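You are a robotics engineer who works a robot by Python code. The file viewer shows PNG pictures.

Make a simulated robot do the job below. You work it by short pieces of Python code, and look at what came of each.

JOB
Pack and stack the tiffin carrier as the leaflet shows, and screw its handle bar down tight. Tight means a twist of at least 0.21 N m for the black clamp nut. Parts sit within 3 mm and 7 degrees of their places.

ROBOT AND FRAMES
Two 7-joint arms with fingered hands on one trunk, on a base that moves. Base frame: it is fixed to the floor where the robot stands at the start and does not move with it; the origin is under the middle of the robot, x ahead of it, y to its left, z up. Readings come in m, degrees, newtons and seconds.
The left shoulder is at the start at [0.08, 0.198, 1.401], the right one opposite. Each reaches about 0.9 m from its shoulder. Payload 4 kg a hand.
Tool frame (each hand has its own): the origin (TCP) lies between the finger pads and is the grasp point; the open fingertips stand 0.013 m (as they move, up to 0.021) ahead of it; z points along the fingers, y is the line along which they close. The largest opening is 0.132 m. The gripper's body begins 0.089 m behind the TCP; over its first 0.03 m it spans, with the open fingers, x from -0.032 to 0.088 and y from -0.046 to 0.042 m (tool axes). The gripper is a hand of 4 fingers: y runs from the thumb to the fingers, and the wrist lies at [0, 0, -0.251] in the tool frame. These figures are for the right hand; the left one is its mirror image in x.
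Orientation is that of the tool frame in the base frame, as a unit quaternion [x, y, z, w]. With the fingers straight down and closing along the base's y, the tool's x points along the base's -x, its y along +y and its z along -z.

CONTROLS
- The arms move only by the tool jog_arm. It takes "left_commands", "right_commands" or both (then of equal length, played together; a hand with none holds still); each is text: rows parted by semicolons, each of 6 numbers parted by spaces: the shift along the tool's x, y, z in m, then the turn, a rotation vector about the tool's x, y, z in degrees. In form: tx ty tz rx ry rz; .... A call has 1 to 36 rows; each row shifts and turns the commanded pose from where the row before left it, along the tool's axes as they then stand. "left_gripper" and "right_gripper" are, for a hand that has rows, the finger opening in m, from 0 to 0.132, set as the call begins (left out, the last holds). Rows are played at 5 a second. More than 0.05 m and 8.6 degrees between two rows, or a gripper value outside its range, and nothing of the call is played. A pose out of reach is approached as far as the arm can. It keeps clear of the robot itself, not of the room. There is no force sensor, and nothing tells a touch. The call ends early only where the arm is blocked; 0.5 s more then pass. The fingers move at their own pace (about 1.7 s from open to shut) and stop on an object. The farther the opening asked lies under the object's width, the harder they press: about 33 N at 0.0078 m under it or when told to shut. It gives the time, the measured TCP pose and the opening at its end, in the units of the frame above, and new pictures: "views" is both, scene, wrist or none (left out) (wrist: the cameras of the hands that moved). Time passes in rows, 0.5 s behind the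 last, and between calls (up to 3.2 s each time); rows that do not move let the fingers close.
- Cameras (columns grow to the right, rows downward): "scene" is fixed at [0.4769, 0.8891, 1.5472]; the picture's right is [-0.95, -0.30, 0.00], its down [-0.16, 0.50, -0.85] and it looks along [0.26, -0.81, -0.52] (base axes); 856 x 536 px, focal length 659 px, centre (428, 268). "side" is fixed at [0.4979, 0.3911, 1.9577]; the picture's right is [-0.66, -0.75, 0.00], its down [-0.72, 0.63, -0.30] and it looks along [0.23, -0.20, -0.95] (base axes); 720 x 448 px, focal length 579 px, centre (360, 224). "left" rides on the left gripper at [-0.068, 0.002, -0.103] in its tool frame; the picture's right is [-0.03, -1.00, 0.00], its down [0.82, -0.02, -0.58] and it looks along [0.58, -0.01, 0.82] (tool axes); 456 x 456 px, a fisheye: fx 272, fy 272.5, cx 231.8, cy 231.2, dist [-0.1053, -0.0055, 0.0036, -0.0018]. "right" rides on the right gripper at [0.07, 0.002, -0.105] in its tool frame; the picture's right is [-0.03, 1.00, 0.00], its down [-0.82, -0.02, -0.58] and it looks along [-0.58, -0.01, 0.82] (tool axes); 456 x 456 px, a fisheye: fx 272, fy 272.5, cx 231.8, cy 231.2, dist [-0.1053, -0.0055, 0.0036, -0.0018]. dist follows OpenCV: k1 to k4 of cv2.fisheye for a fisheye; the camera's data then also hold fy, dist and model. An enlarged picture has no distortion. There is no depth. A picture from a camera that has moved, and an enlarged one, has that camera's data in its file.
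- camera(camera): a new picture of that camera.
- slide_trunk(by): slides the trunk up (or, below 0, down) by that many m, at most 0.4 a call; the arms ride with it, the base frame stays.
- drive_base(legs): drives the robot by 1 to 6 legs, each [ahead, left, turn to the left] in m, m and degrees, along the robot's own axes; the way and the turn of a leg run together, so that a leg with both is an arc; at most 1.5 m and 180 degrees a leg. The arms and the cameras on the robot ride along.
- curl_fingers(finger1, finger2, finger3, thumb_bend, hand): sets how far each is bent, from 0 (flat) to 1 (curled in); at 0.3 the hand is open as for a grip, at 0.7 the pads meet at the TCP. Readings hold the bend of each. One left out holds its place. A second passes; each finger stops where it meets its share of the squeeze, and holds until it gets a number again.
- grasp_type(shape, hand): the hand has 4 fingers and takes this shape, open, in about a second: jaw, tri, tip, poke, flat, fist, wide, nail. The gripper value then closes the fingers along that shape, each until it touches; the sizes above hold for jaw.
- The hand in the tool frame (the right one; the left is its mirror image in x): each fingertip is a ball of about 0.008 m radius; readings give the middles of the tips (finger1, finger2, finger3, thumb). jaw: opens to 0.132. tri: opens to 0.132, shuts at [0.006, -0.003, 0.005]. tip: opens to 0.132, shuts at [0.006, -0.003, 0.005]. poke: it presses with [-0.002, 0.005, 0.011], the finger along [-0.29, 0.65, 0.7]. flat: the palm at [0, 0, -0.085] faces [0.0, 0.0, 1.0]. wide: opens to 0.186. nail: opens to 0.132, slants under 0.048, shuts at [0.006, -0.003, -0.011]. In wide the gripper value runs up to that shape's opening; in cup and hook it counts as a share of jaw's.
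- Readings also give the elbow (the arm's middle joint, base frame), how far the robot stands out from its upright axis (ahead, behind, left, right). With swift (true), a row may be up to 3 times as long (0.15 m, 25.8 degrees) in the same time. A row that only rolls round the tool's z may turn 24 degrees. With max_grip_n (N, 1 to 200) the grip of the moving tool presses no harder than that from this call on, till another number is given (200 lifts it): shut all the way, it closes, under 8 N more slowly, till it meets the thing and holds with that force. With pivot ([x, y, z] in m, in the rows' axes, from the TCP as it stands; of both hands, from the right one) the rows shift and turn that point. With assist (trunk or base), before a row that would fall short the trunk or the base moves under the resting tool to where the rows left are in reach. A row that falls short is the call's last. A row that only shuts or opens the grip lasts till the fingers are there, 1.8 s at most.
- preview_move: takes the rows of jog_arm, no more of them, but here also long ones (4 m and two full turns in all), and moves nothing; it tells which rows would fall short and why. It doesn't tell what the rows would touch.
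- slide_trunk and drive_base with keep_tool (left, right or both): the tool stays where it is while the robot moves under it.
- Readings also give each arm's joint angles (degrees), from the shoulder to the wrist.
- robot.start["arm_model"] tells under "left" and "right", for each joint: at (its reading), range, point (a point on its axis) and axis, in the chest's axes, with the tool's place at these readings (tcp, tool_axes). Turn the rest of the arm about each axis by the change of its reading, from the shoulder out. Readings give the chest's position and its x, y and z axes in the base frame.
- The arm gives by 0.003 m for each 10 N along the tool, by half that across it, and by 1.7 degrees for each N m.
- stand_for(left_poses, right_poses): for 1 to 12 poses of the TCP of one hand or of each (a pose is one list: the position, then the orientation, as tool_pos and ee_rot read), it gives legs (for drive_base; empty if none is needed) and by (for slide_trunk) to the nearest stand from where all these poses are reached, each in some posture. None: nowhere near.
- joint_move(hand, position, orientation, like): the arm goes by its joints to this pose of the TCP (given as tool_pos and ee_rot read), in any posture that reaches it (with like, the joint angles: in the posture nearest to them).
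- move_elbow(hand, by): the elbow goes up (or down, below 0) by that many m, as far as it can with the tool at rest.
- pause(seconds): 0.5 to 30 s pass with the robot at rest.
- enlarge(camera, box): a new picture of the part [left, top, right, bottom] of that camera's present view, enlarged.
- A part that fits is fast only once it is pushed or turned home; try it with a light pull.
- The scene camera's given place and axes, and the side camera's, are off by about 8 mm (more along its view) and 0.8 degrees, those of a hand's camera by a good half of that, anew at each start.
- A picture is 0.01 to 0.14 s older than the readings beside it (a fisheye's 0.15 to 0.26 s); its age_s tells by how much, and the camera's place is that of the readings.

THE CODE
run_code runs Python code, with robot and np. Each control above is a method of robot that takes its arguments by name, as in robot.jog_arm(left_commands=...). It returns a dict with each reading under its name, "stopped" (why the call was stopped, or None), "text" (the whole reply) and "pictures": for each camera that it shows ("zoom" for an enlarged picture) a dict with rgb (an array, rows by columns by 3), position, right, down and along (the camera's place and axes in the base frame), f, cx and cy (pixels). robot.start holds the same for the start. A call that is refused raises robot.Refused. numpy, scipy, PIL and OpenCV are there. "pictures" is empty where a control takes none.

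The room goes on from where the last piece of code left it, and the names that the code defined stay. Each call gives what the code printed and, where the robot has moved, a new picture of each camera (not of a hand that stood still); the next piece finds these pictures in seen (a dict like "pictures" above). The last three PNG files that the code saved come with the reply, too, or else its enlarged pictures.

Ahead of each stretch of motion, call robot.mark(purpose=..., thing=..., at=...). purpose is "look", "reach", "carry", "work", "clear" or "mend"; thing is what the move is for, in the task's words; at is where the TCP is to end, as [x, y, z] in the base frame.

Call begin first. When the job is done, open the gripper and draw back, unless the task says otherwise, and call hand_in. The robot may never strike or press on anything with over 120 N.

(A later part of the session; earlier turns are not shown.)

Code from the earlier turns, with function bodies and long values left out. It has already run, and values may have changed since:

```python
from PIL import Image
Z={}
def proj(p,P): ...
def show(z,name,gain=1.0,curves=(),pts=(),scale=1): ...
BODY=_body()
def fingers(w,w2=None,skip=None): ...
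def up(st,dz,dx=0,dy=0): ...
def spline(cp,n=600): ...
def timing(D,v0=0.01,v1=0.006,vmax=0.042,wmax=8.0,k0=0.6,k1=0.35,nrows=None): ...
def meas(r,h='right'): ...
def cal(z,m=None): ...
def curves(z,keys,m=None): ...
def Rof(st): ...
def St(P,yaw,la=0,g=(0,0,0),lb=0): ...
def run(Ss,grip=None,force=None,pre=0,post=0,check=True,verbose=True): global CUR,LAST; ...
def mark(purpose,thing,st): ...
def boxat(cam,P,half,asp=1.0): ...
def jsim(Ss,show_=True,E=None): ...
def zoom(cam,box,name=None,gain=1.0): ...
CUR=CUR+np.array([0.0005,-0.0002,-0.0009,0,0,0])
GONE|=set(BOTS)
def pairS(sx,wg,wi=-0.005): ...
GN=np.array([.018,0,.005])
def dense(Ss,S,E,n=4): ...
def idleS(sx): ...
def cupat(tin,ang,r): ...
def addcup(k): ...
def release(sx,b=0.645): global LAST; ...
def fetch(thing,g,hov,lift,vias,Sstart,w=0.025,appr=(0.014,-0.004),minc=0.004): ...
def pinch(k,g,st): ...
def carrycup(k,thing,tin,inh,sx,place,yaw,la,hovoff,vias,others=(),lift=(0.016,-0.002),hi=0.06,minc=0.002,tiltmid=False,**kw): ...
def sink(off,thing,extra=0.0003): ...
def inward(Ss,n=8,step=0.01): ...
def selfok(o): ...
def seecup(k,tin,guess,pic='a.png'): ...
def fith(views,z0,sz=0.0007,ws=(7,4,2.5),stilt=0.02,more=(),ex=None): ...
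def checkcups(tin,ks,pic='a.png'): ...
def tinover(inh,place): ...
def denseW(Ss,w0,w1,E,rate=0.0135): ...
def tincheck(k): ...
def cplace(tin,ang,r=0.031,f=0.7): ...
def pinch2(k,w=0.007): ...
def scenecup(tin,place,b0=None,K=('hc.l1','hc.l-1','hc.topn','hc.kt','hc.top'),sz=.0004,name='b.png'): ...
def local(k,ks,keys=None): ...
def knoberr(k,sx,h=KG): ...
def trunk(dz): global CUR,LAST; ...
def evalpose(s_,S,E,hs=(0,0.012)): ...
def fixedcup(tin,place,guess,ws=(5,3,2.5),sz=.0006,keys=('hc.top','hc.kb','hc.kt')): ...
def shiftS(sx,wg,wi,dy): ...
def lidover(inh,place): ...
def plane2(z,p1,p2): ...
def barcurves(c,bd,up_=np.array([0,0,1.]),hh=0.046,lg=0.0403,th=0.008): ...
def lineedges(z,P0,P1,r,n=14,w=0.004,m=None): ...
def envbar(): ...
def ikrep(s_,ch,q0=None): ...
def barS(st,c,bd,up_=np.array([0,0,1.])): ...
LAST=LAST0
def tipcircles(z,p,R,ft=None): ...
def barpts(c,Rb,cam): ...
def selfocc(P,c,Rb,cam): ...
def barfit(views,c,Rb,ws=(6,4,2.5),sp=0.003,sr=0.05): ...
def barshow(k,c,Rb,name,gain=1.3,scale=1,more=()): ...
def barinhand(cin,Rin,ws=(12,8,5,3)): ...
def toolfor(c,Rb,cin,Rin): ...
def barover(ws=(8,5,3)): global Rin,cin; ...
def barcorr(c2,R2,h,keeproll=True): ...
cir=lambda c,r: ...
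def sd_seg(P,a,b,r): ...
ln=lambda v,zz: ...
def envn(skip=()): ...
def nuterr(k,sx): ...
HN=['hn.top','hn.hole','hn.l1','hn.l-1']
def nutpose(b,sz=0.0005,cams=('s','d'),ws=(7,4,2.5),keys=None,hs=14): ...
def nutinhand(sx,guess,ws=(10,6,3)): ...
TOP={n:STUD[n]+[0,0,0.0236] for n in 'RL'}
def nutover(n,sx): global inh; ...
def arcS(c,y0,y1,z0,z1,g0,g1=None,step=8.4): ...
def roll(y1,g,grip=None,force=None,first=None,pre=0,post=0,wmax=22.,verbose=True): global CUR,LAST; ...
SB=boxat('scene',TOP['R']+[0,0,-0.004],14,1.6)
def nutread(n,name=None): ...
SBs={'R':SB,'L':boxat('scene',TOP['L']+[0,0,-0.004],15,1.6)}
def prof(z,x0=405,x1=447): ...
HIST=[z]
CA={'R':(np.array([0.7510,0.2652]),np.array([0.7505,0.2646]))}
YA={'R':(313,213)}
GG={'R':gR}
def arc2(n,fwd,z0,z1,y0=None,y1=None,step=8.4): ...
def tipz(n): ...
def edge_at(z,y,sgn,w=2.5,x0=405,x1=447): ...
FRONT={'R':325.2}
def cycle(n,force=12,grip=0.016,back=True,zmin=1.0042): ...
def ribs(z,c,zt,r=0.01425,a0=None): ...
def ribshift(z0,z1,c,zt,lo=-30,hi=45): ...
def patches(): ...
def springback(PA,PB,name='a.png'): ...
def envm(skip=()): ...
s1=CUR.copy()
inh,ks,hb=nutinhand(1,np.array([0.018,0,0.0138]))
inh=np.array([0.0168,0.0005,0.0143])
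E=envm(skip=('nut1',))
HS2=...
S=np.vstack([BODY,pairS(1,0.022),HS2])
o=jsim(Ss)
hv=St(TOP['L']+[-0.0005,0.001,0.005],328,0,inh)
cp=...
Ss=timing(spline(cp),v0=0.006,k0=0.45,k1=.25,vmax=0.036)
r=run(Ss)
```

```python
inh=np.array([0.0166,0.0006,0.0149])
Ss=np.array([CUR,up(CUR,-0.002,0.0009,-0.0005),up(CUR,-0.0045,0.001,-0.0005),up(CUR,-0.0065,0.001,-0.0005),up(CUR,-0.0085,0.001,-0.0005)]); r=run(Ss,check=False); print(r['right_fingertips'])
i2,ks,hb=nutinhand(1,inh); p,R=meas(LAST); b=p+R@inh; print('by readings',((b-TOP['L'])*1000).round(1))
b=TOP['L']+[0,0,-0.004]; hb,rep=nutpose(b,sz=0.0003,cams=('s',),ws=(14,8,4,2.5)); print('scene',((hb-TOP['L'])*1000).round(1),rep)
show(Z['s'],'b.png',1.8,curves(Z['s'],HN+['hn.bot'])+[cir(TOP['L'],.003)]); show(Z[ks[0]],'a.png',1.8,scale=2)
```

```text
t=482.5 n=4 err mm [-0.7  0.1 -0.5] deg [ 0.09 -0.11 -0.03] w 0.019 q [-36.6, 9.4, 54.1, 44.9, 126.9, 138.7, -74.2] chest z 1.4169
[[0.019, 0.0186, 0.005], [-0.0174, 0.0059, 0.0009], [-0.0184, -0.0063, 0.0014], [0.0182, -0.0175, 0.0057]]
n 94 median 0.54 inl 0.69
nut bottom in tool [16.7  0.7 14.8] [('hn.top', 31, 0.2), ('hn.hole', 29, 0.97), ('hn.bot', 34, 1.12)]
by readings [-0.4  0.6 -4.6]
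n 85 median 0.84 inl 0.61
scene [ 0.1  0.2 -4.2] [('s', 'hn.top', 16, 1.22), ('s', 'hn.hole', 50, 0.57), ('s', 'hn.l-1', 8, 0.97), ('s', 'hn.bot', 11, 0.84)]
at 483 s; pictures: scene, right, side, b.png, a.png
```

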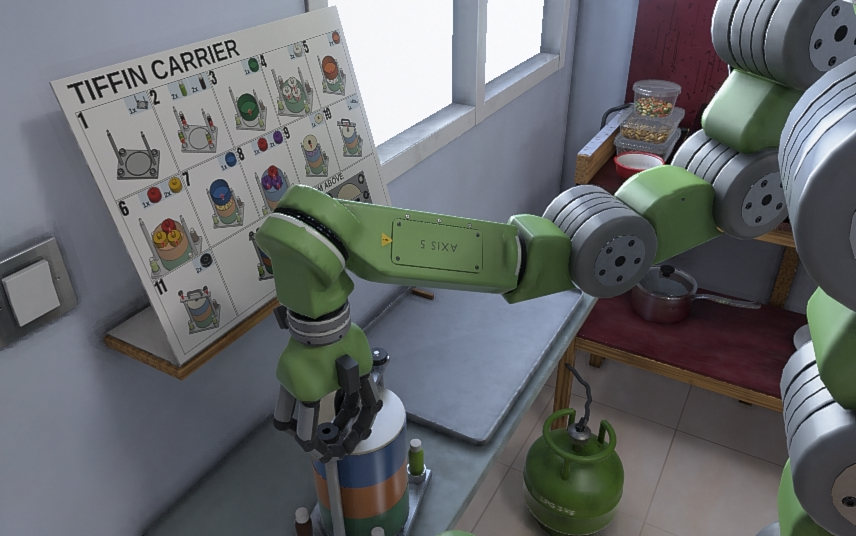

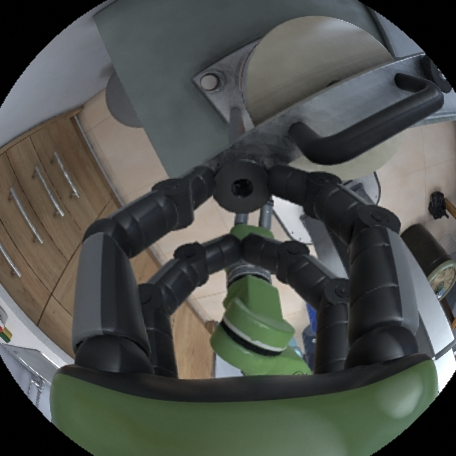

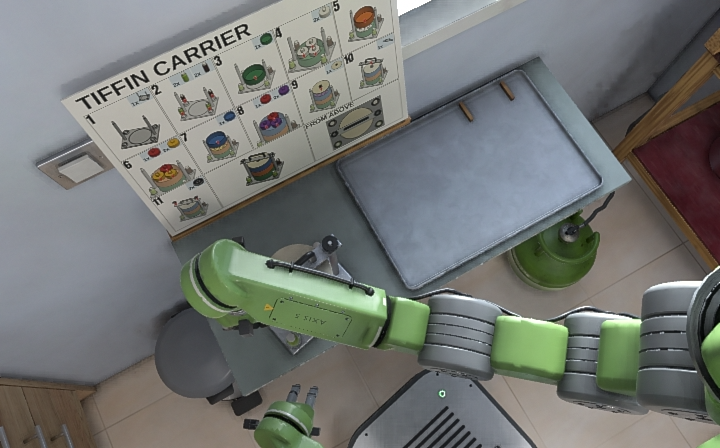

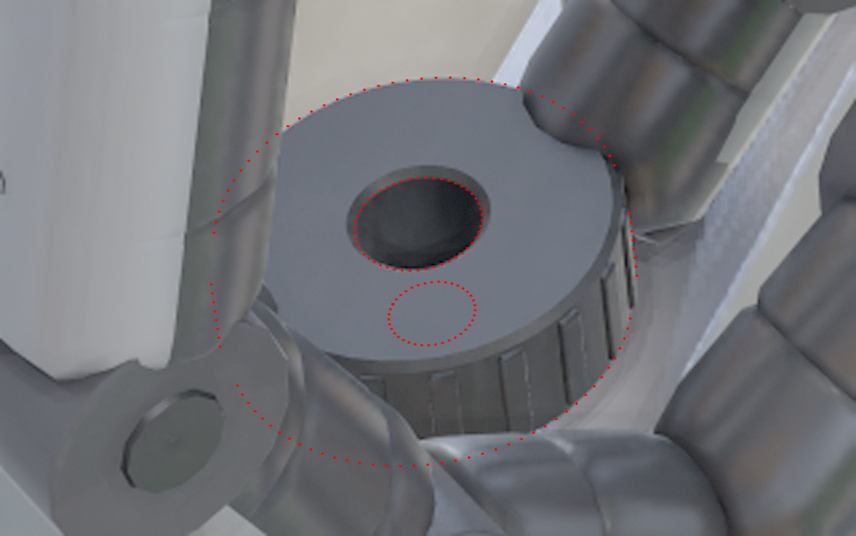

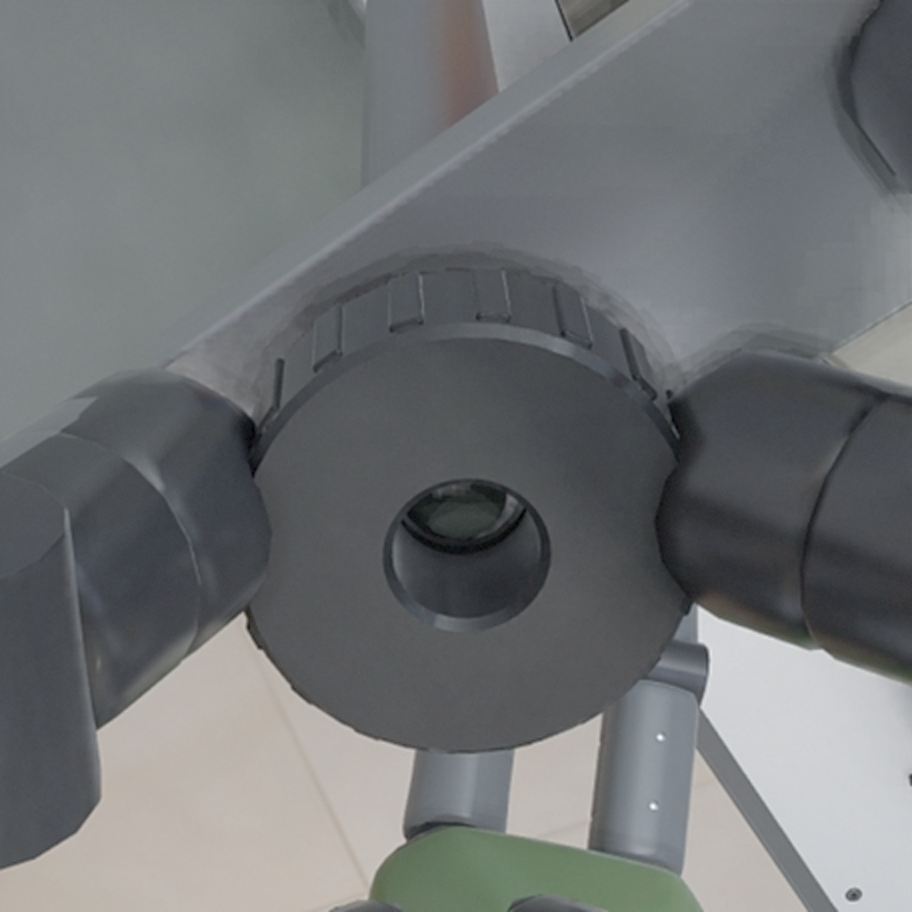

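```python
Ss=np.array([up(CUR,-d_) for d_ in (0,0.002,0.0045,0.0068,0.0084)]); r=run(Ss,check=False); print(r['right_fingertips'])
i2,ks,hb=nutinhand(1,inh); p,R=meas(LAST); b=p+R@inh; print('by readings',((b-TOP['L'])*1000).round(1))
z=zoom('scene',SBs['L']); show(z,'b.png',1.8,[cir(TOP['L'],.003),cir(TOP['L']+[0,0,0.0007],.0137)]); show(Z[ks[0]],'a.png',1.8,scale=2)
```

```text
t=483.6 n=4 err mm [ 0.3  0.7 -0.3] deg [ 0.06 -0.19 -0.17] w 0.0189 q [-36.6, 9.5, 52.6, 45.5, 128.0, 137.2, -73.1] chest z 1.417
[[0.019, 0.0186, 0.005], [-0.0174, 0.0059, 0.0009], [-0.0184, -0.0063, 0.0014], [0.0182, -0.0175, 0.0057]]
n 94 median 0.38 inl 0.76
nut bottom in tool [16.2  0.7 15.2] [('hn.top', 34, 0.36), ('hn.hole', 29, 0.45), ('hn.bot', 31, 0.44)]
by readings [  0.7   1.2 -12.7]
at 484 s; pictures: scene, right, side, b.png, a.png
```

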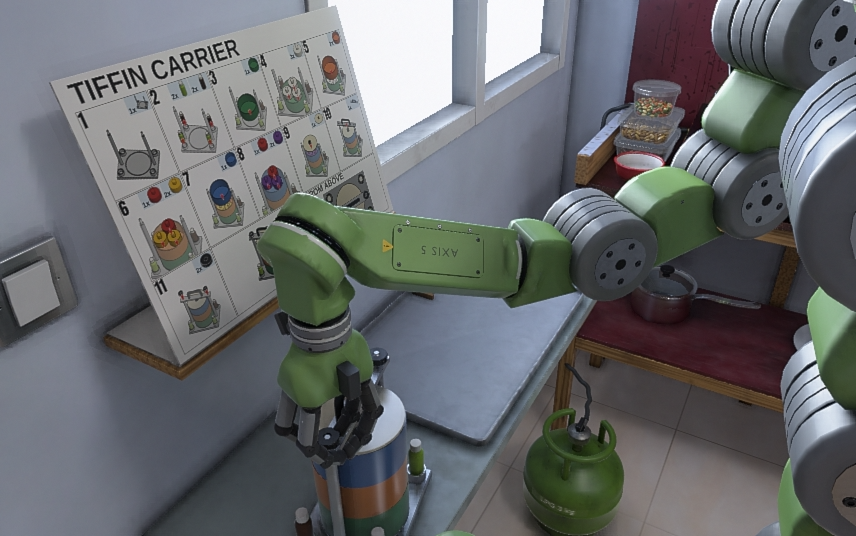

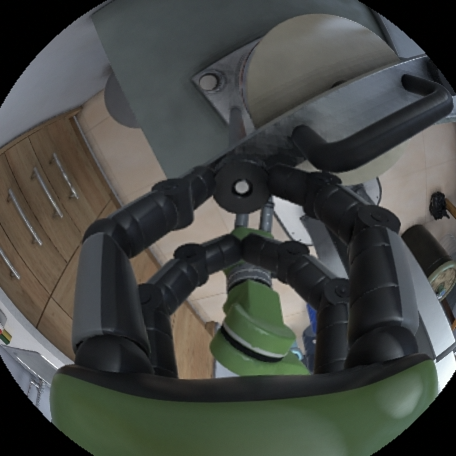

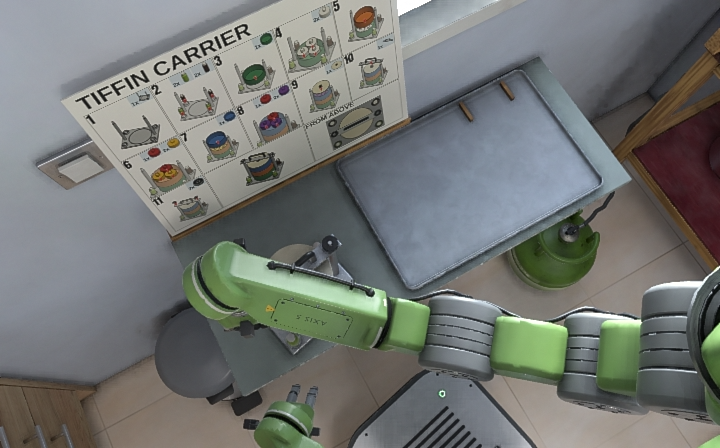

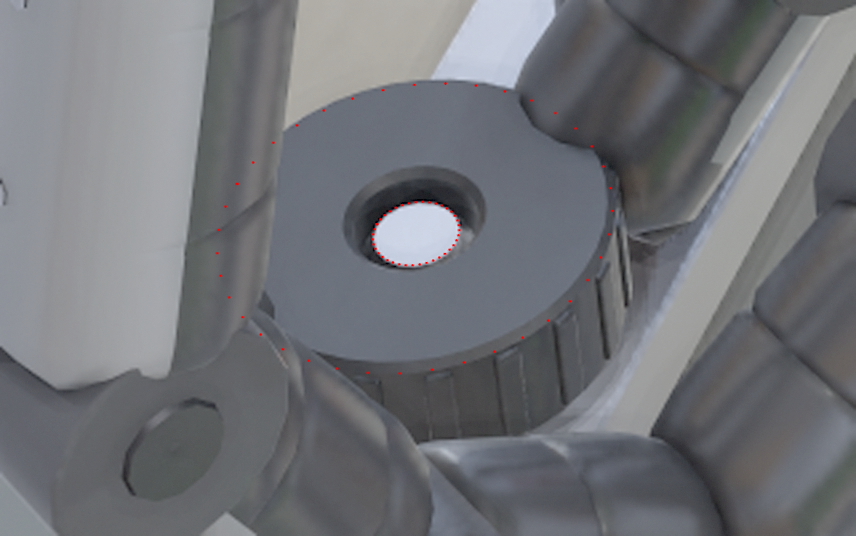

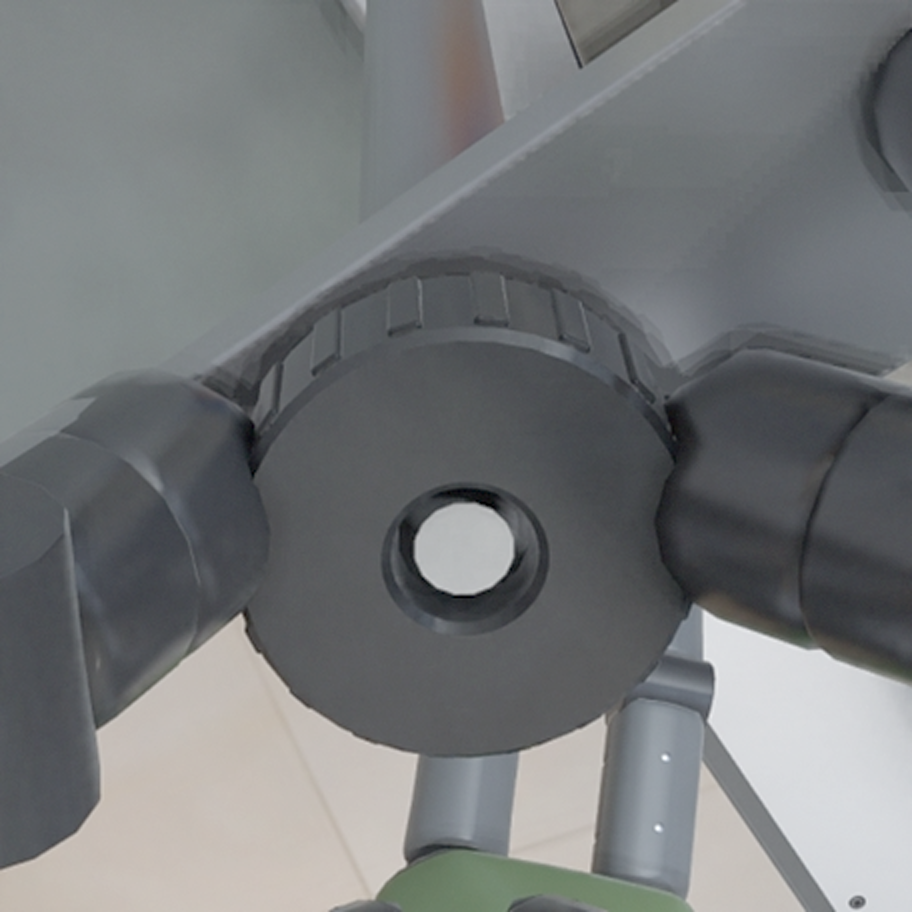

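```python
GG['L']=np.array([inh[0],inh[1],0.005]); cL=CUR[:3]+Rof(CUR)@GG['L']; print(cL); CA['L']=(cL[:2].copy(),cL[:2].copy()); YA['L']=(328,214)
Ss=arc2('L',1,cL[2],cL[2]-0.0009); Ez={k:f for k,f in E.items() if k not in('rodL','flat')}; dense(Ss,np.vstack([BODY,pairS(1,0.022)]),Ez); print(selfok(jsim(Ss)))
mark('work','black clamp nut (left stud): screw it down',Ss[-1]); r=run(Ss); print(r['right_fingertips'])
i2,ks,hb=nutinhand(1,inh); show(Z[ks[0]],'a.png',1.8,scale=2); z=zoom('scene',SBs['L'],'c.png',1.8)
GG['L']=np.array([0.0178,0.0002,0.005]); z1=tipz('L'); Ss=arc2('L',0,z1,z1-0.0003); dense(Ss,np.vstack([BODY,fingers(0.036)]),Ez)
r=run(Ss,grip=0.036,pre=1,check=False)
z=zoom('scene',SBs['L']); HL=[z]; show(z,'b.png',1.8); print(prof(z,400,430))
i2,ks,hb=nutinhand(1,np.array([0.0178,0,0.0139]))
```

```text
[0.749  0.4195 1.0064]
4hand 7hand 11hand 15hand 18hand 21hand 23hand 26hand 25hand 22hand 19hand 16hand 13hand 8hand 5hand
q end [-35.  23.  29.  58. 123. 143.  34.] max J5,J6 128.0 143.0 J7 -73.0 34.0 err 0.0 side 200.0 forearm 130 leaflet
True
t=487.0 n=15 err mm [-0.   1.1 -0.1] deg [-0.28  0.26 -0.32] w 0.0188 q [-34.9, 22.6, 29.3, 59.0, 123.0, 143.6, 34.7] chest z 1.4169
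[[0.0183, 0.0181, 0.0051], [-0.0174, 0.0059, 0.0009], [-0.0184, -0.0063, 0.0014], [0.0182, -0.0175, 0.0057]]
n 94 median 0.43 inl 0.73
nut bottom in tool [16.6  0.5 14.6] [('hn.top', 36, 0.35), ('hn.hole', 29, 0.23), ('hn.bot', 29, 1.27)]
5hand 9hand 13hand 17hand 21hand 24hand 28hand 31hand 28hand 25hand 21hand 17hand 14hand 10hand 7hand
t=491.5 n=16 err mm [-1.7  1.7 -1.3] deg [-0.05 -0.28  0.16] w 0.035 q [-37.0, 9.9, 51.3, 46.5, 127.3, 137.8, -73.2] chest z 1.4169
[(84.8, -0.148), (170.4, -0.079), (183.7, -0.131), (197.6, -0.079), (201.9, 0.593), (266.3, -0.356), (273.7, 0.151), (364.4, -0.071), (377.0, -0.056), (466.9, 0.07), (473.0, -0.016), (484.6, 0.062), (493.1, 0.021), (506.3, -0.013), (510.6, -0.014), (532.6, -0.015)]
n 110 median 0.33 inl 0.74
nut bottom in tool [18.4  1.5 13.4] [('hn.top', 40, 0.2), ('hn.hole', 30, 0.45), ('hn.bot', 40, 0.47)]
at 491 s; pictures: scene, right, side, a.png, c.png, b.png
```

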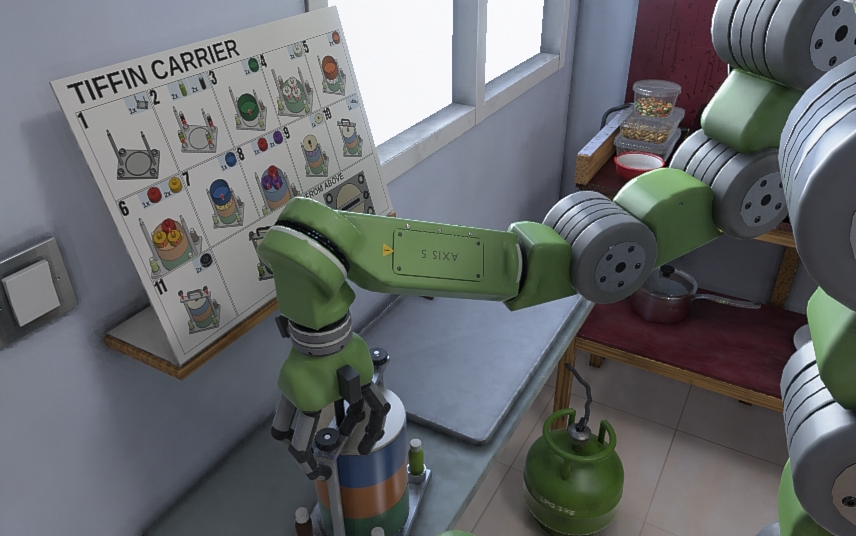

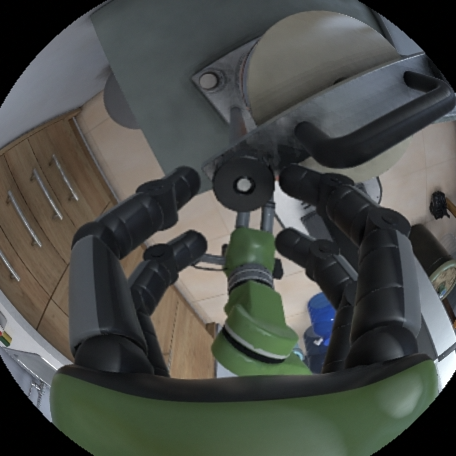

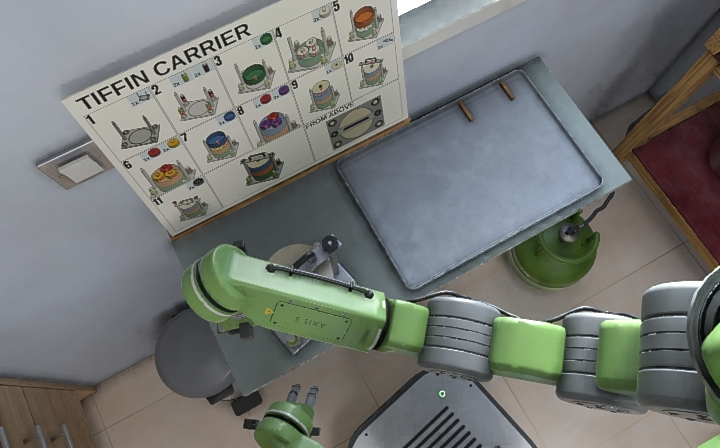

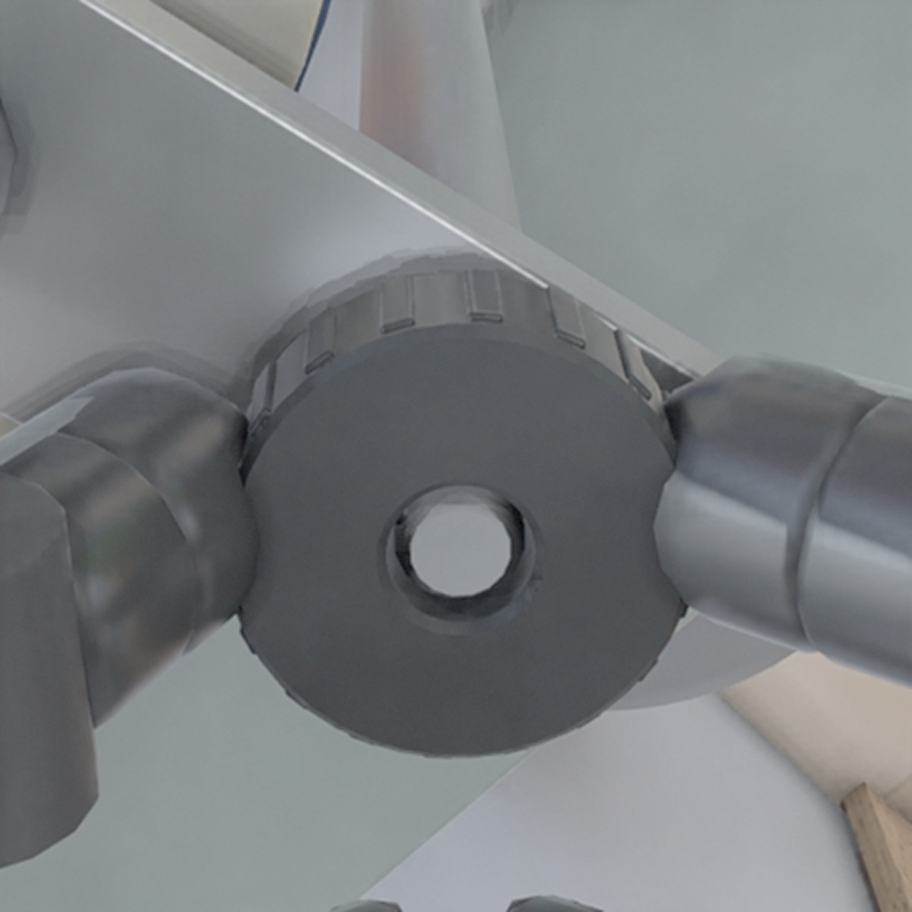

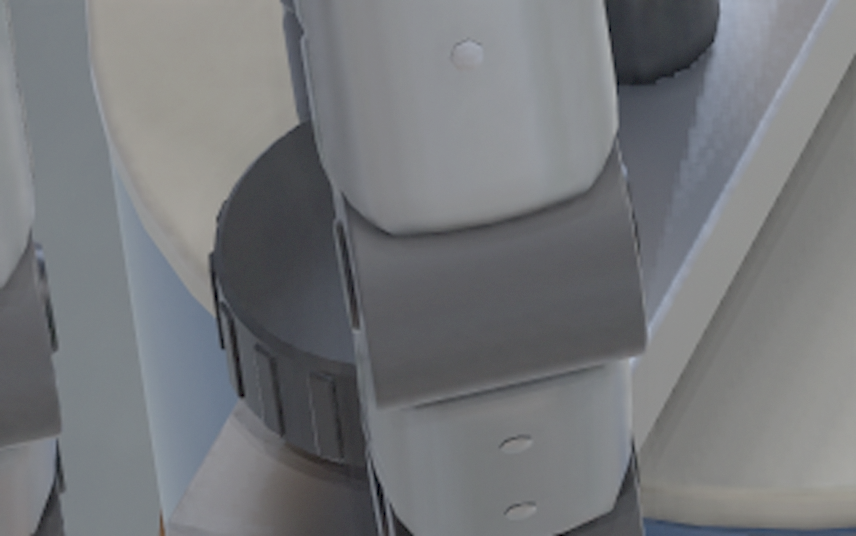

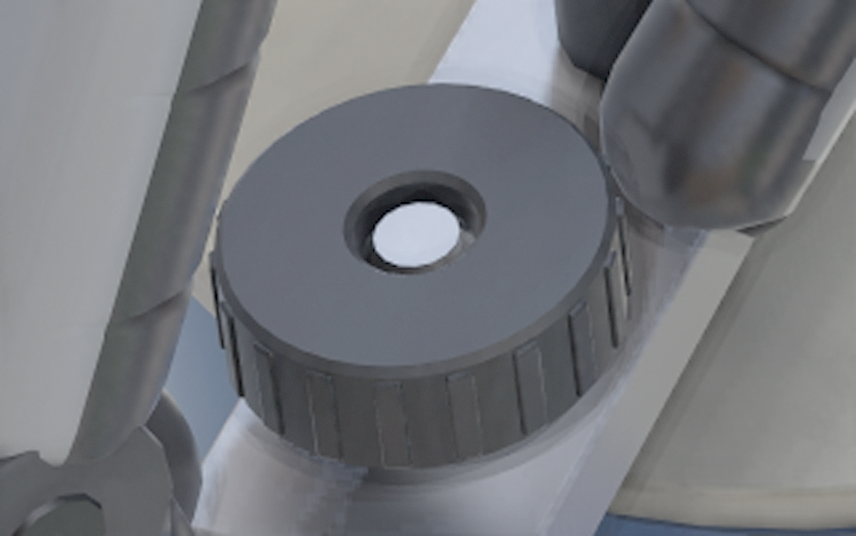

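```python
q=cal(HL[0]); v=q['position']-TOP['L']; v[2]=0; v/=np.linalg.norm(v); Pf=TOP['L']+0.0135*v; PXL=(proj(q,Pf-[0,0,.001])-proj(q,Pf))[0,1]; print('px/mm',PXL)
qR=cal(HIST[0]); vR=qR['position']-TOP['R']; vR[2]=0; vR/=np.linalg.norm(vR); PfR=TOP['R']+0.0135*vR; PXR=(proj(qR,PfR-[0,0,.001])-proj(qR,PfR))[0,1]; print('R px/mm',PXR)
CA['L']=(cL[:2]+[0,-0.0009],cL[:2]+[0,-0.0006]); FRONT['L']=364.4
mark('work','black clamp nut (left stud): screw it down',St(np.r_[CA['L'][1],1.004],214,0,GG['L']))
def loopL(k):
    for i in range(k):
        zh,tips=cycle('L'); z=zoom('scene',SBs['L']); HL.append(z); e=edge_at(z,FRONT['L']+2.5,-1,3.5,400,430); st_=edge_at(z,201.9,1,4,400,430); d=e-FRONT['L']; FRONT['L']=e
        i2,ks,hb=nutinhand(1,np.array([0.0178,0.0005,tipz('L')+0.005-0.9963+(e-364.4)/PXL/1000]))
        print('front',e,'step',round(d,1),'stud',st_,'sunk mm',round((e-364.4)/PXL+0.39,2),tips[0],tips[3])
        if d<2.6 or abs(st_-201.9)>1.5 or abs(i2[1]-0.0005)>0.002: break
    show(z,'a.png',1.8); show(zh,'b.png',1.8); show(Z[ks[0]],'c.png',1.8)
loopL(4)
```

```text
px/mm 10.35669009697176
R px/mm 9.664054783919482
t=496.0 n=17 err mm [ 1.   0.9 -0. ] deg [-0.17  0.08 -0.14] w 0.0175 q [-34.8, 23.2, 28.2, 59.6, 122.9, 143.9, 34.3] chest z 1.4172
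t=500.5 n=16 err mm [-0.7  1.8 -0.2] deg [ 0.09 -0.17  0.19] w 0.0372 q [-36.8, 9.0, 53.5, 44.7, 128.2, 136.6, -72.6] chest z 1.4178
n 109 median 0.38 inl 0.74
nut bottom in tool [18.1  0.2 14. ] [('hn.top', 40, 0.35), ('hn.hole', 29, 0.38), ('hn.bot', 40, 0.66)]
front 367.7 step 3.3 stud 201.9 sunk mm 0.71 [0.0185, 0.0192, 0.0049] [0.0178, -0.0183, 0.0052]
t=505.0 n=17 err mm [ 0.1 -0.8 -0. ] deg [-0.03  0.36  0.01] w 0.0179 q [-34.7, 22.3, 29.9, 58.5, 124.0, 142.7, 35.0] chest z 1.4178
t=509.5 n=16 err mm [0.3 0.3 0.9] deg [-0.16 -0.21  0.3 ] w 0.0353 q [-36.7, 9.6, 52.1, 45.8, 127.8, 137.4, -72.9] chest z 1.4178
n 109 median 0.34 inl 0.75
nut bottom in tool [17.1 -0.9 13.9] [('hn.top', 40, 0.24), ('hn.hole', 29, 0.36), ('hn.bot', 40, 0.44)]
front 372.1 step 4.4 stud 201.7 sunk mm 1.13 [0.0184, 0.019, 0.0049] [0.0182, -0.0182, 0.0055]
t=514.0 n=17 err mm [-1.2 -0.1 -1.3] deg [-0.06  0.03  0.11] w 0.0176 q [-34.7, 22.9, 28.7, 59.1, 123.6, 143.3, 34.5] chest z 1.4178
t=518.5 n=16 err mm [ 0.6 -1.3 -0. ] deg [-0.16 -0.22 -0.06] w 0.0375 q [-36.6, 9.3, 51.6, 47.1, 127.2, 138.0, -73.5] chest z 1.4178
n 107 median 1.19 inl 0.47
nut bottom in tool [17.  -1.2 14.5] [('hn.top', 38, 0.89), ('hn.hole', 29, 1.44), ('hn.bot', 40, 1.08)]
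front 375.6 step 3.5 stud 201.6 sunk mm 1.47 [0.0181, 0.0185, 0.0062] [0.0177, -0.0178, 0.0051]
t=523.0 n=17 err mm [-0.8 -0.  -0.1] deg [-0.28  0.04 -0.25] w 0.0196 q [-34.7, 23.2, 27.8, 60.0, 122.9, 143.9, 34.2] chest z 1.4175
t=527.5 n=16 err mm [ 0.3 -1.9  0.4] deg [-0.16  0.11  0.03] w 0.036 q [-36.5, 9.1, 52.9, 45.5, 128.1, 137.1, -73.1] chest z 1.4174
n 105 median 1.15 inl 0.45
nut bottom in tool [17.4 -1.  13.8] [('hn.top', 39, 0.69), ('hn.hole', 26, 1.38), ('hn.bot', 40, 2.35)]
front 380.2 step 4.6 stud 202.0 sunk mm 1.92 [0.0174, 0.0188, 0.0056] [0.0191, -0.018, 0.0055]
at 528 s; pictures: scene, right, side, a.png, b.png, c.png
```

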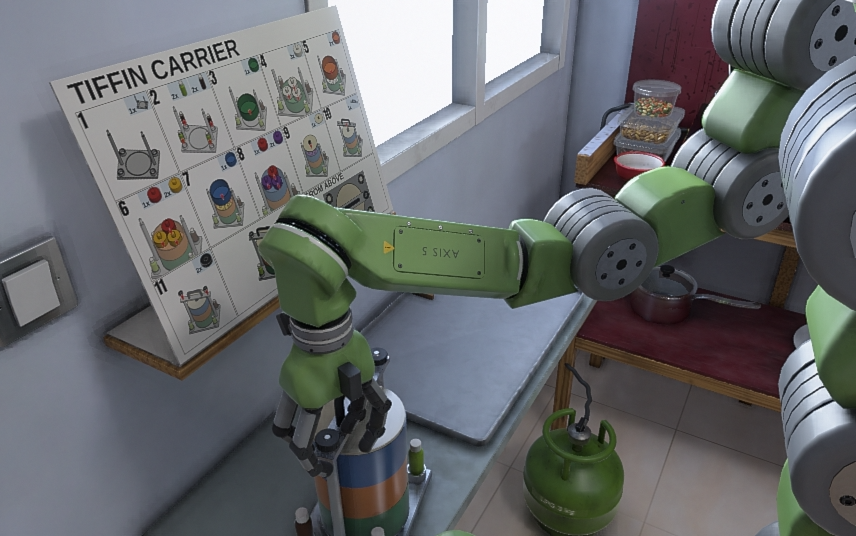

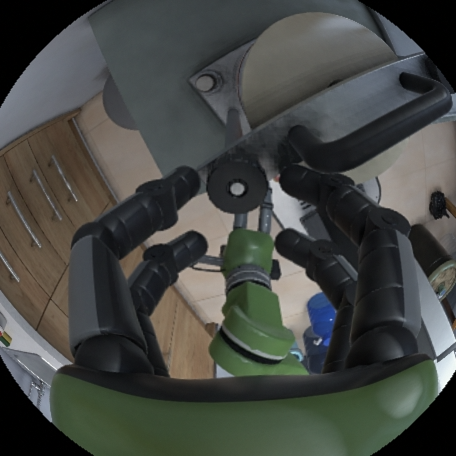

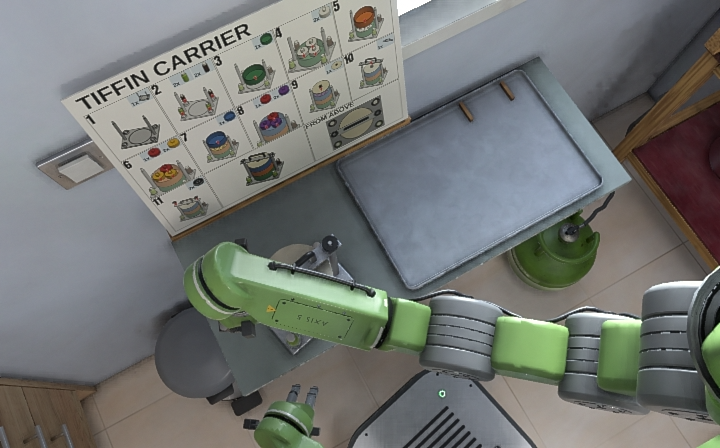

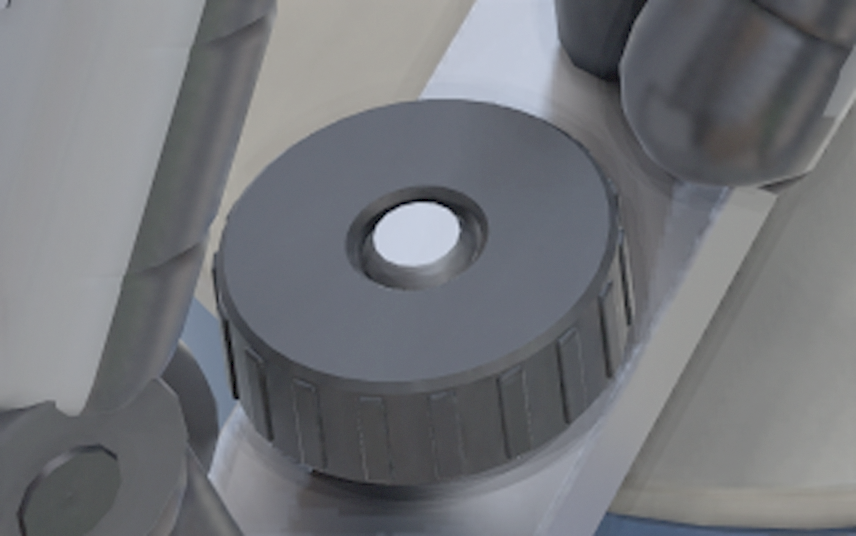

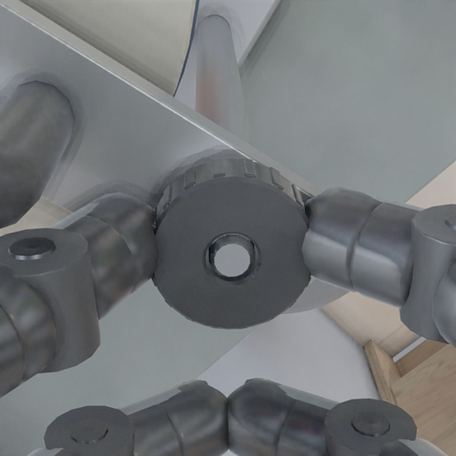

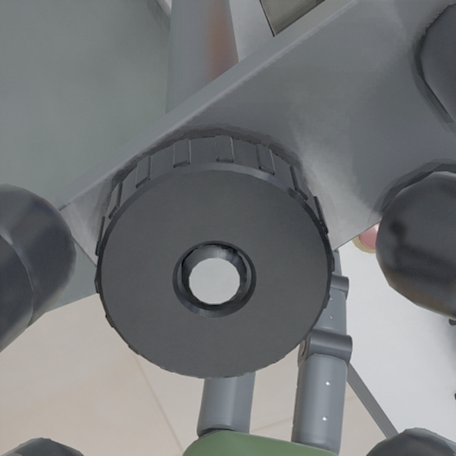

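```python
CA['L']=(CA['L'][0]+[0.0002,0.0011],CA['L'][1]+[0.0003,0.0003])
def loopL(k):
    for i in range(k):
        zh,tips=cycle('L'); z=zoom('scene',SBs['L']); HL.append(z); e=edge_at(z,FRONT['L']+2.5,-1,3.5,400,430); st_=edge_at(z,201.9,1,4,400,430); d=e-FRONT['L']; FRONT['L']=e
        i2,ks,hb=nutinhand(1,np.array([0.0178,0.0,tipz('L')+0.005-0.9963+(e-364.4)/PXL/1000]),ws=(16,10,6,3))
        print('front',e,'step',round(d,1),'stud',st_,'sunk mm',round((e-364.4)/PXL+0.39,2),tips[0],tips[3])
        if d<2.6 or abs(st_-201.9)>1.5 or abs(i2[1]-0.0003)>0.0023: break
    show(z,'a.png',1.8); show(zh,'b.png',1.8); show(Z[ks[0]],'c.png',1.8)
loopL(4)
```

```text
t=532.0 n=17 err mm [-0.5 -0.7  0.7] deg [-0.39 -0.19  0.18] w 0.018 q [-34.5, 22.8, 29.1, 58.6, 123.9, 143.2, 34.8] chest z 1.4174
t=536.5 n=16 err mm [ 0.4 -0.2  1.1] deg [ 0.2  -0.11 -0.03] w 0.036 q [-36.7, 9.5, 51.7, 46.7, 127.6, 137.8, -73.5] chest z 1.4174
n 109 median 0.69 inl 0.74
nut bottom in tool [17.7 -0.1 15.8] [('hn.top', 40, 0.65), ('hn.hole', 29, 0.32), ('hn.bot', 40, 0.79)]
front 383.7 step 3.5 stud 201.9 sunk mm 2.25 [0.0177, 0.0187, 0.005] [0.0187, -0.018, 0.0051]
t=540.9 n=17 err mm [-1.9 -0.1  1.3] deg [-0.17 -0.19  0.18] w 0.0189 q [-34.7, 23.5, 27.9, 59.4, 123.3, 143.7, 34.4] chest z 1.4174
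t=545.4 n=16 err mm [0.  0.1 0. ] deg [-0.05  0.14 -0.08] w 0.0356 q [-36.8, 9.9, 50.5, 47.7, 127.3, 138.3, -73.6] chest z 1.4174
n 109 median 0.4 inl 0.7
nut bottom in tool [17.7 -0.2 15.5] [('hn.top', 40, 0.34), ('hn.hole', 29, 0.91), ('hn.bot', 40, 0.51)]
front 388.3 step 4.6 stud 201.9 sunk mm 2.7 [0.0184, 0.0189, 0.0047] [0.0174, -0.018, 0.0055]
t=549.9 n=17 err mm [ 1.2  1.3 -0.6] deg [-0.03  0.3  -0.21] w 0.0184 q [-34.9, 23.7, 26.9, 60.4, 123.1, 143.6, 34.3] chest z 1.4168
t=554.4 n=16 err mm [0.1 0.7 0.8] deg [-0.05 -0.03  0.11] w 0.0352 q [-36.8, 9.9, 51.7, 45.9, 127.9, 137.3, -72.8] chest z 1.4167
n 109 median 0.49 inl 0.72
nut bottom in tool [17.4  1.  16.1] [('hn.top', 40, 0.43), ('hn.hole', 29, 0.42), ('hn.bot', 40, 0.63)]
front 391.9 step 3.6 stud 202.2 sunk mm 3.05 [0.0175, 0.0188, 0.0053] [0.018, -0.0178, 0.0054]
t=558.8 n=17 err mm [0.2 0.3 0.3] deg [-0.03 -0.03 -0.11] w 0.0181 q [-34.8, 23.4, 28.4, 58.9, 123.5, 143.2, 34.6] chest z 1.4167
t=563.2 n=16 err mm [ 0.8  1.5 -0.6] deg [ 0.2 -0.2  0.3] w 0.0358 q [-36.9, 10.2, 50.7, 46.8, 127.4, 137.8, -73.4] chest z 1.4167
n 109 median 0.43 inl 0.68
nut bottom in tool [18.1  0.9 16.4] [('hn.top', 40, 0.37), ('hn.hole', 29, 0.59), ('hn.bot', 40, 0.49)]
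front 396.7 step 4.8 stud 202.9 sunk mm 3.51 [0.018, 0.019, 0.005] [0.0174, -0.0183, 0.0064]
at 563 s; pictures: scene, right, side, a.png, b.png, c.png
```

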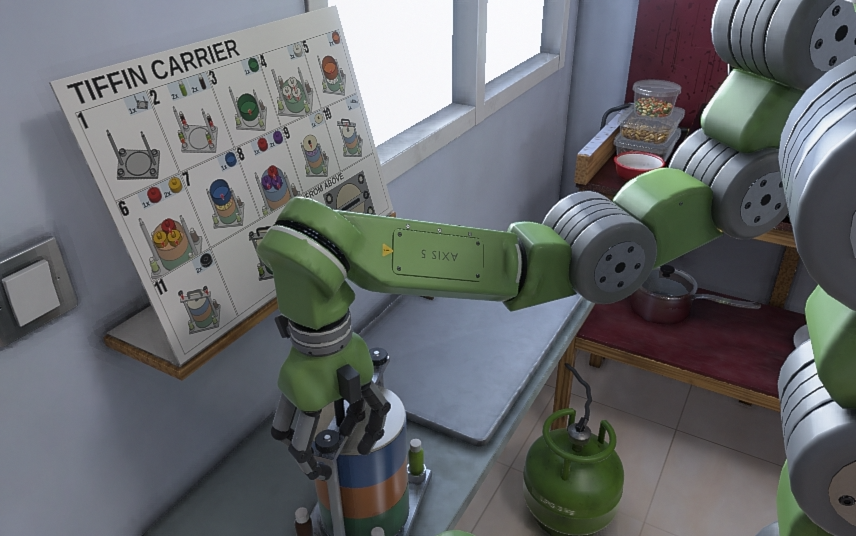

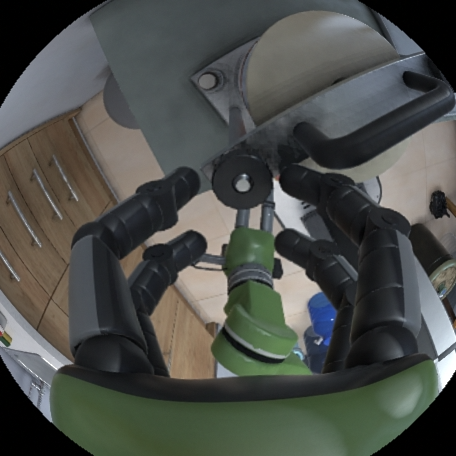

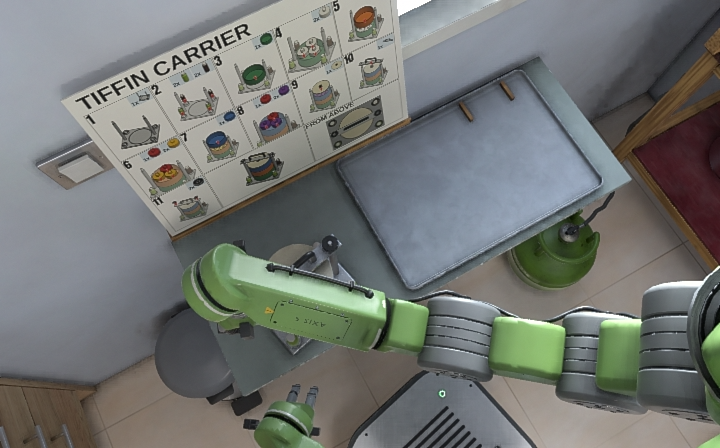

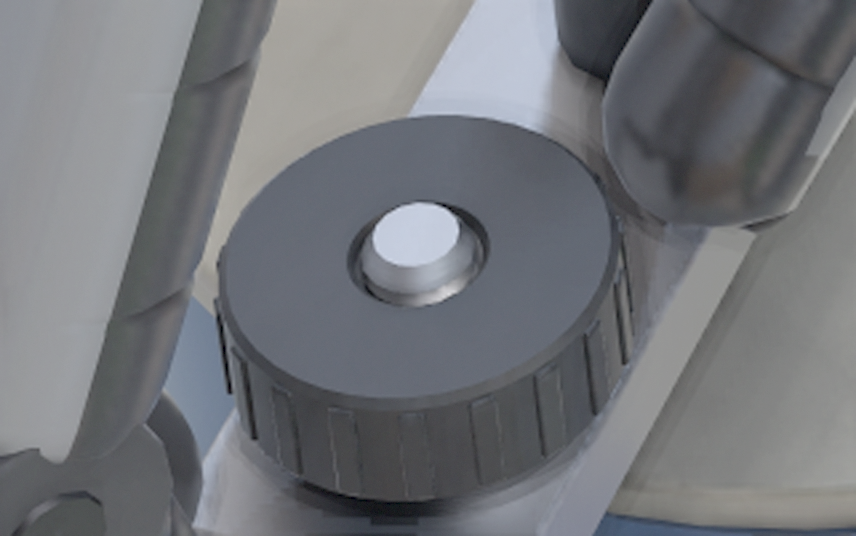

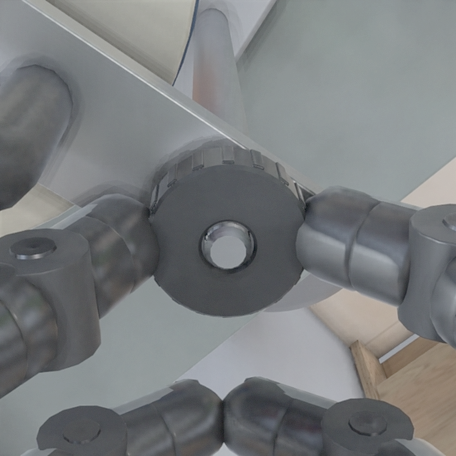

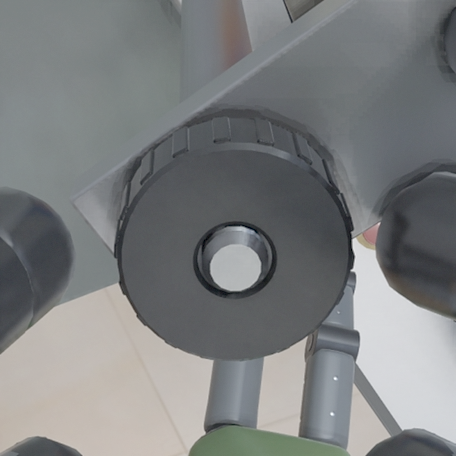

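```python
z0=tipz('L'); CA['L']=(CA['L'][0]+[0,-0.0003],CA['L'][1])
def stL(y,z):
    a,b=YA['L']; v=(a-y)/(a-b); c=CA['L'][0]*(1-v)+CA['L'][1]*v; return St([c[0],c[1],z],y,0,GG['L'])
ys=[328,328,328,328,324,316,308,300,292,284,276,268,261,255,249,243,238,233,228,225]
Ss=np.array([CUR]+[stL(y,z0-0.0009) for y in ys]); dense(Ss,np.vstack([BODY,pairS(1,0.020)]),{k:f for k,f in E.items() if k!='rodL'})
mark('work','black clamp nut (left stud): twist it tight',Ss[-1]); r=run(Ss,grip=0.0,force=200,check=False); print(r['right_fingertips'],r['right_bend'])
zs=zoom('scene',SBs['L'],'a.png',1.8); zh=zoom('right',[150,95,330,275],'b.png',1.8)
zr=zoom('scene',SB); print('right nut',prof(zr))
```

```text
2flat 2flat 2flat 2flat 2flat 2flat 2flat 2flat 2flat 2flat 3flat 3flat 3flat 3flat 2flat 2flat 2flat 2flat 2flat 2flat
t=568.2 n=20 err mm [ 0.   0.6 -2. ] deg [ 0.18  0.21 -0.09] w 0.0122 q [-35.1, 22.8, 29.1, 58.5, 124.1, 142.5, 24.4] chest z 1.4168
[[0.0185, 0.0192, 0.0045], [-0.0186, 0.0049, 0.0045], [-0.0182, -0.0042, 0.0058], [0.0194, -0.0169, 0.0034]] [0.64, 0.71, 0.72, 0.64]
right nut [(90.5, 0.021), (98.3, 0.015), (104.0, 0.016), (109.9, 0.014), (116.5, 0.013), (121.7, 0.012), (129.5, 0.013), (149.1, -0.032), (204.9, 0.204), (249.8, -0.175), (272.1, -0.137), (277.8, 0.068), (284.2, -0.116), (288.1, 0.117), (294.0, 0.021), (354.2, -0.199), (364.0, -0.127), (367.7, 0.11), (371.5, -0.061), (446.6, 0.096), (450.7, -0.184), (466.2, 0.182), (474.3, 0.014), (532.7, 0.018)]
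at 568 s; pictures: scene, right, side, a.png, b.png
```

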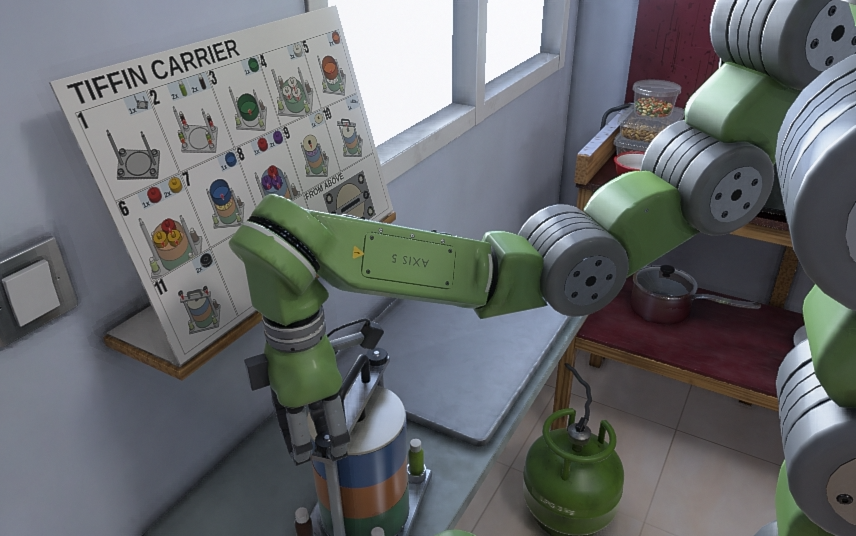

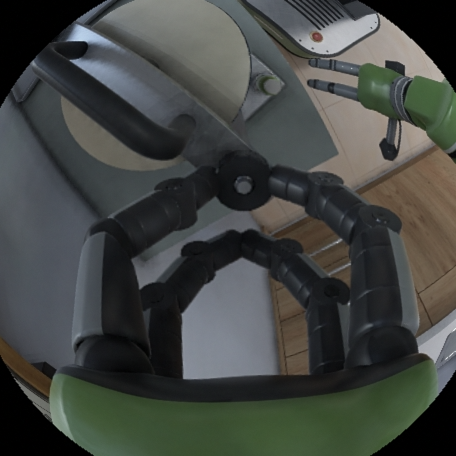

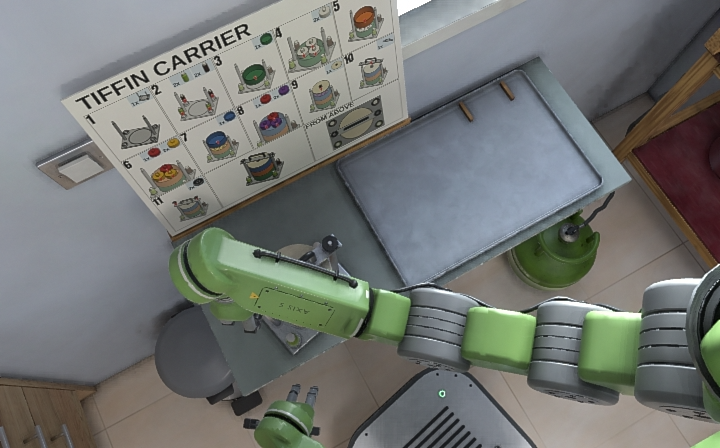

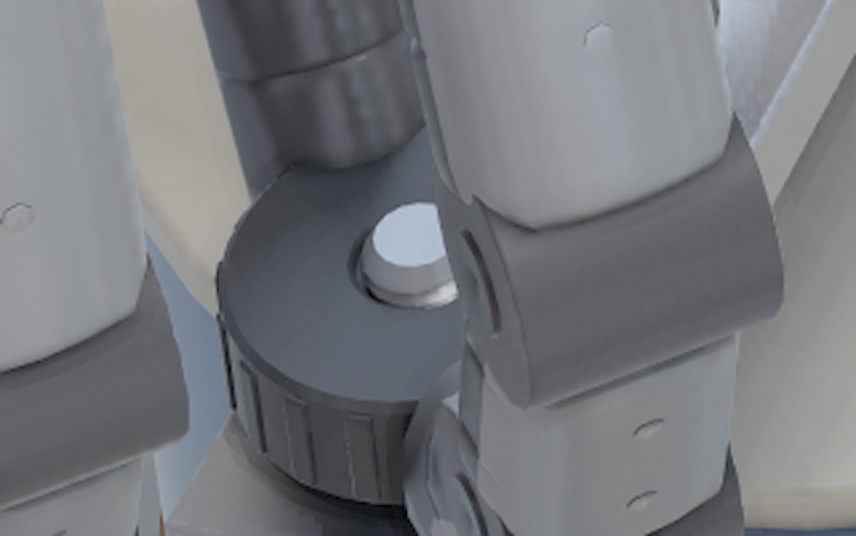

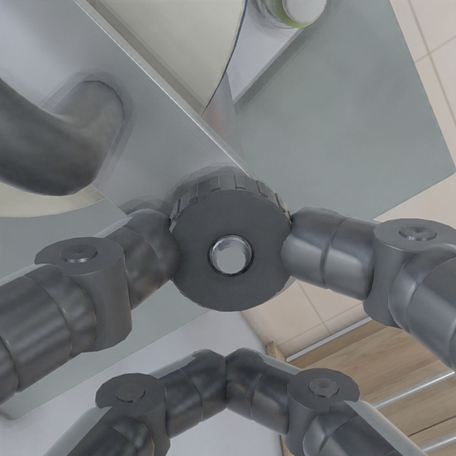

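```python
z0=tipz('L'); Ss=np.array([CUR]+[stL(y,z0) for y in (221,216.5,213)]); dense(Ss,np.vstack([BODY,pairS(1,0.020)]),{k:f for k,f in E.items() if k not in('rodL','flat')})
zh0=zoom('right',[180,125,300,245])
r=run(Ss,check=False); print(r['right_fingertips'],r['right_bend'])
zs1=zoom('scene',SBs['L'],'a.png',1.8); zh1=zoom('right',[180,125,300,245])
Image.fromarray(np.hstack([np.clip(255*(z_['rgb']/255.)**(1/2.0),0,255).astype(np.uint8) for z_ in (zh0,zh1)])).resize((1368,684),Image.BICUBIC).save('b.png')
```

```text
10hand 8hand 6hand
t=569.0 n=3 err mm [-0.2 -1.  -1. ] deg [-0.01 -0.11  0.03] w 0.0122 q [-34.7, 24.0, 27.0, 59.6, 123.5, 143.2, 35.5] chest z 1.4175
[[0.0185, 0.0192, 0.0045], [-0.0186, 0.0049, 0.0045], [-0.0182, -0.0042, 0.0058], [0.0169, -0.0158, 0.0032]] [0.64, 0.71, 0.72, 0.64]
at 569 s; pictures: scene, right, side, a.png, b.png
```

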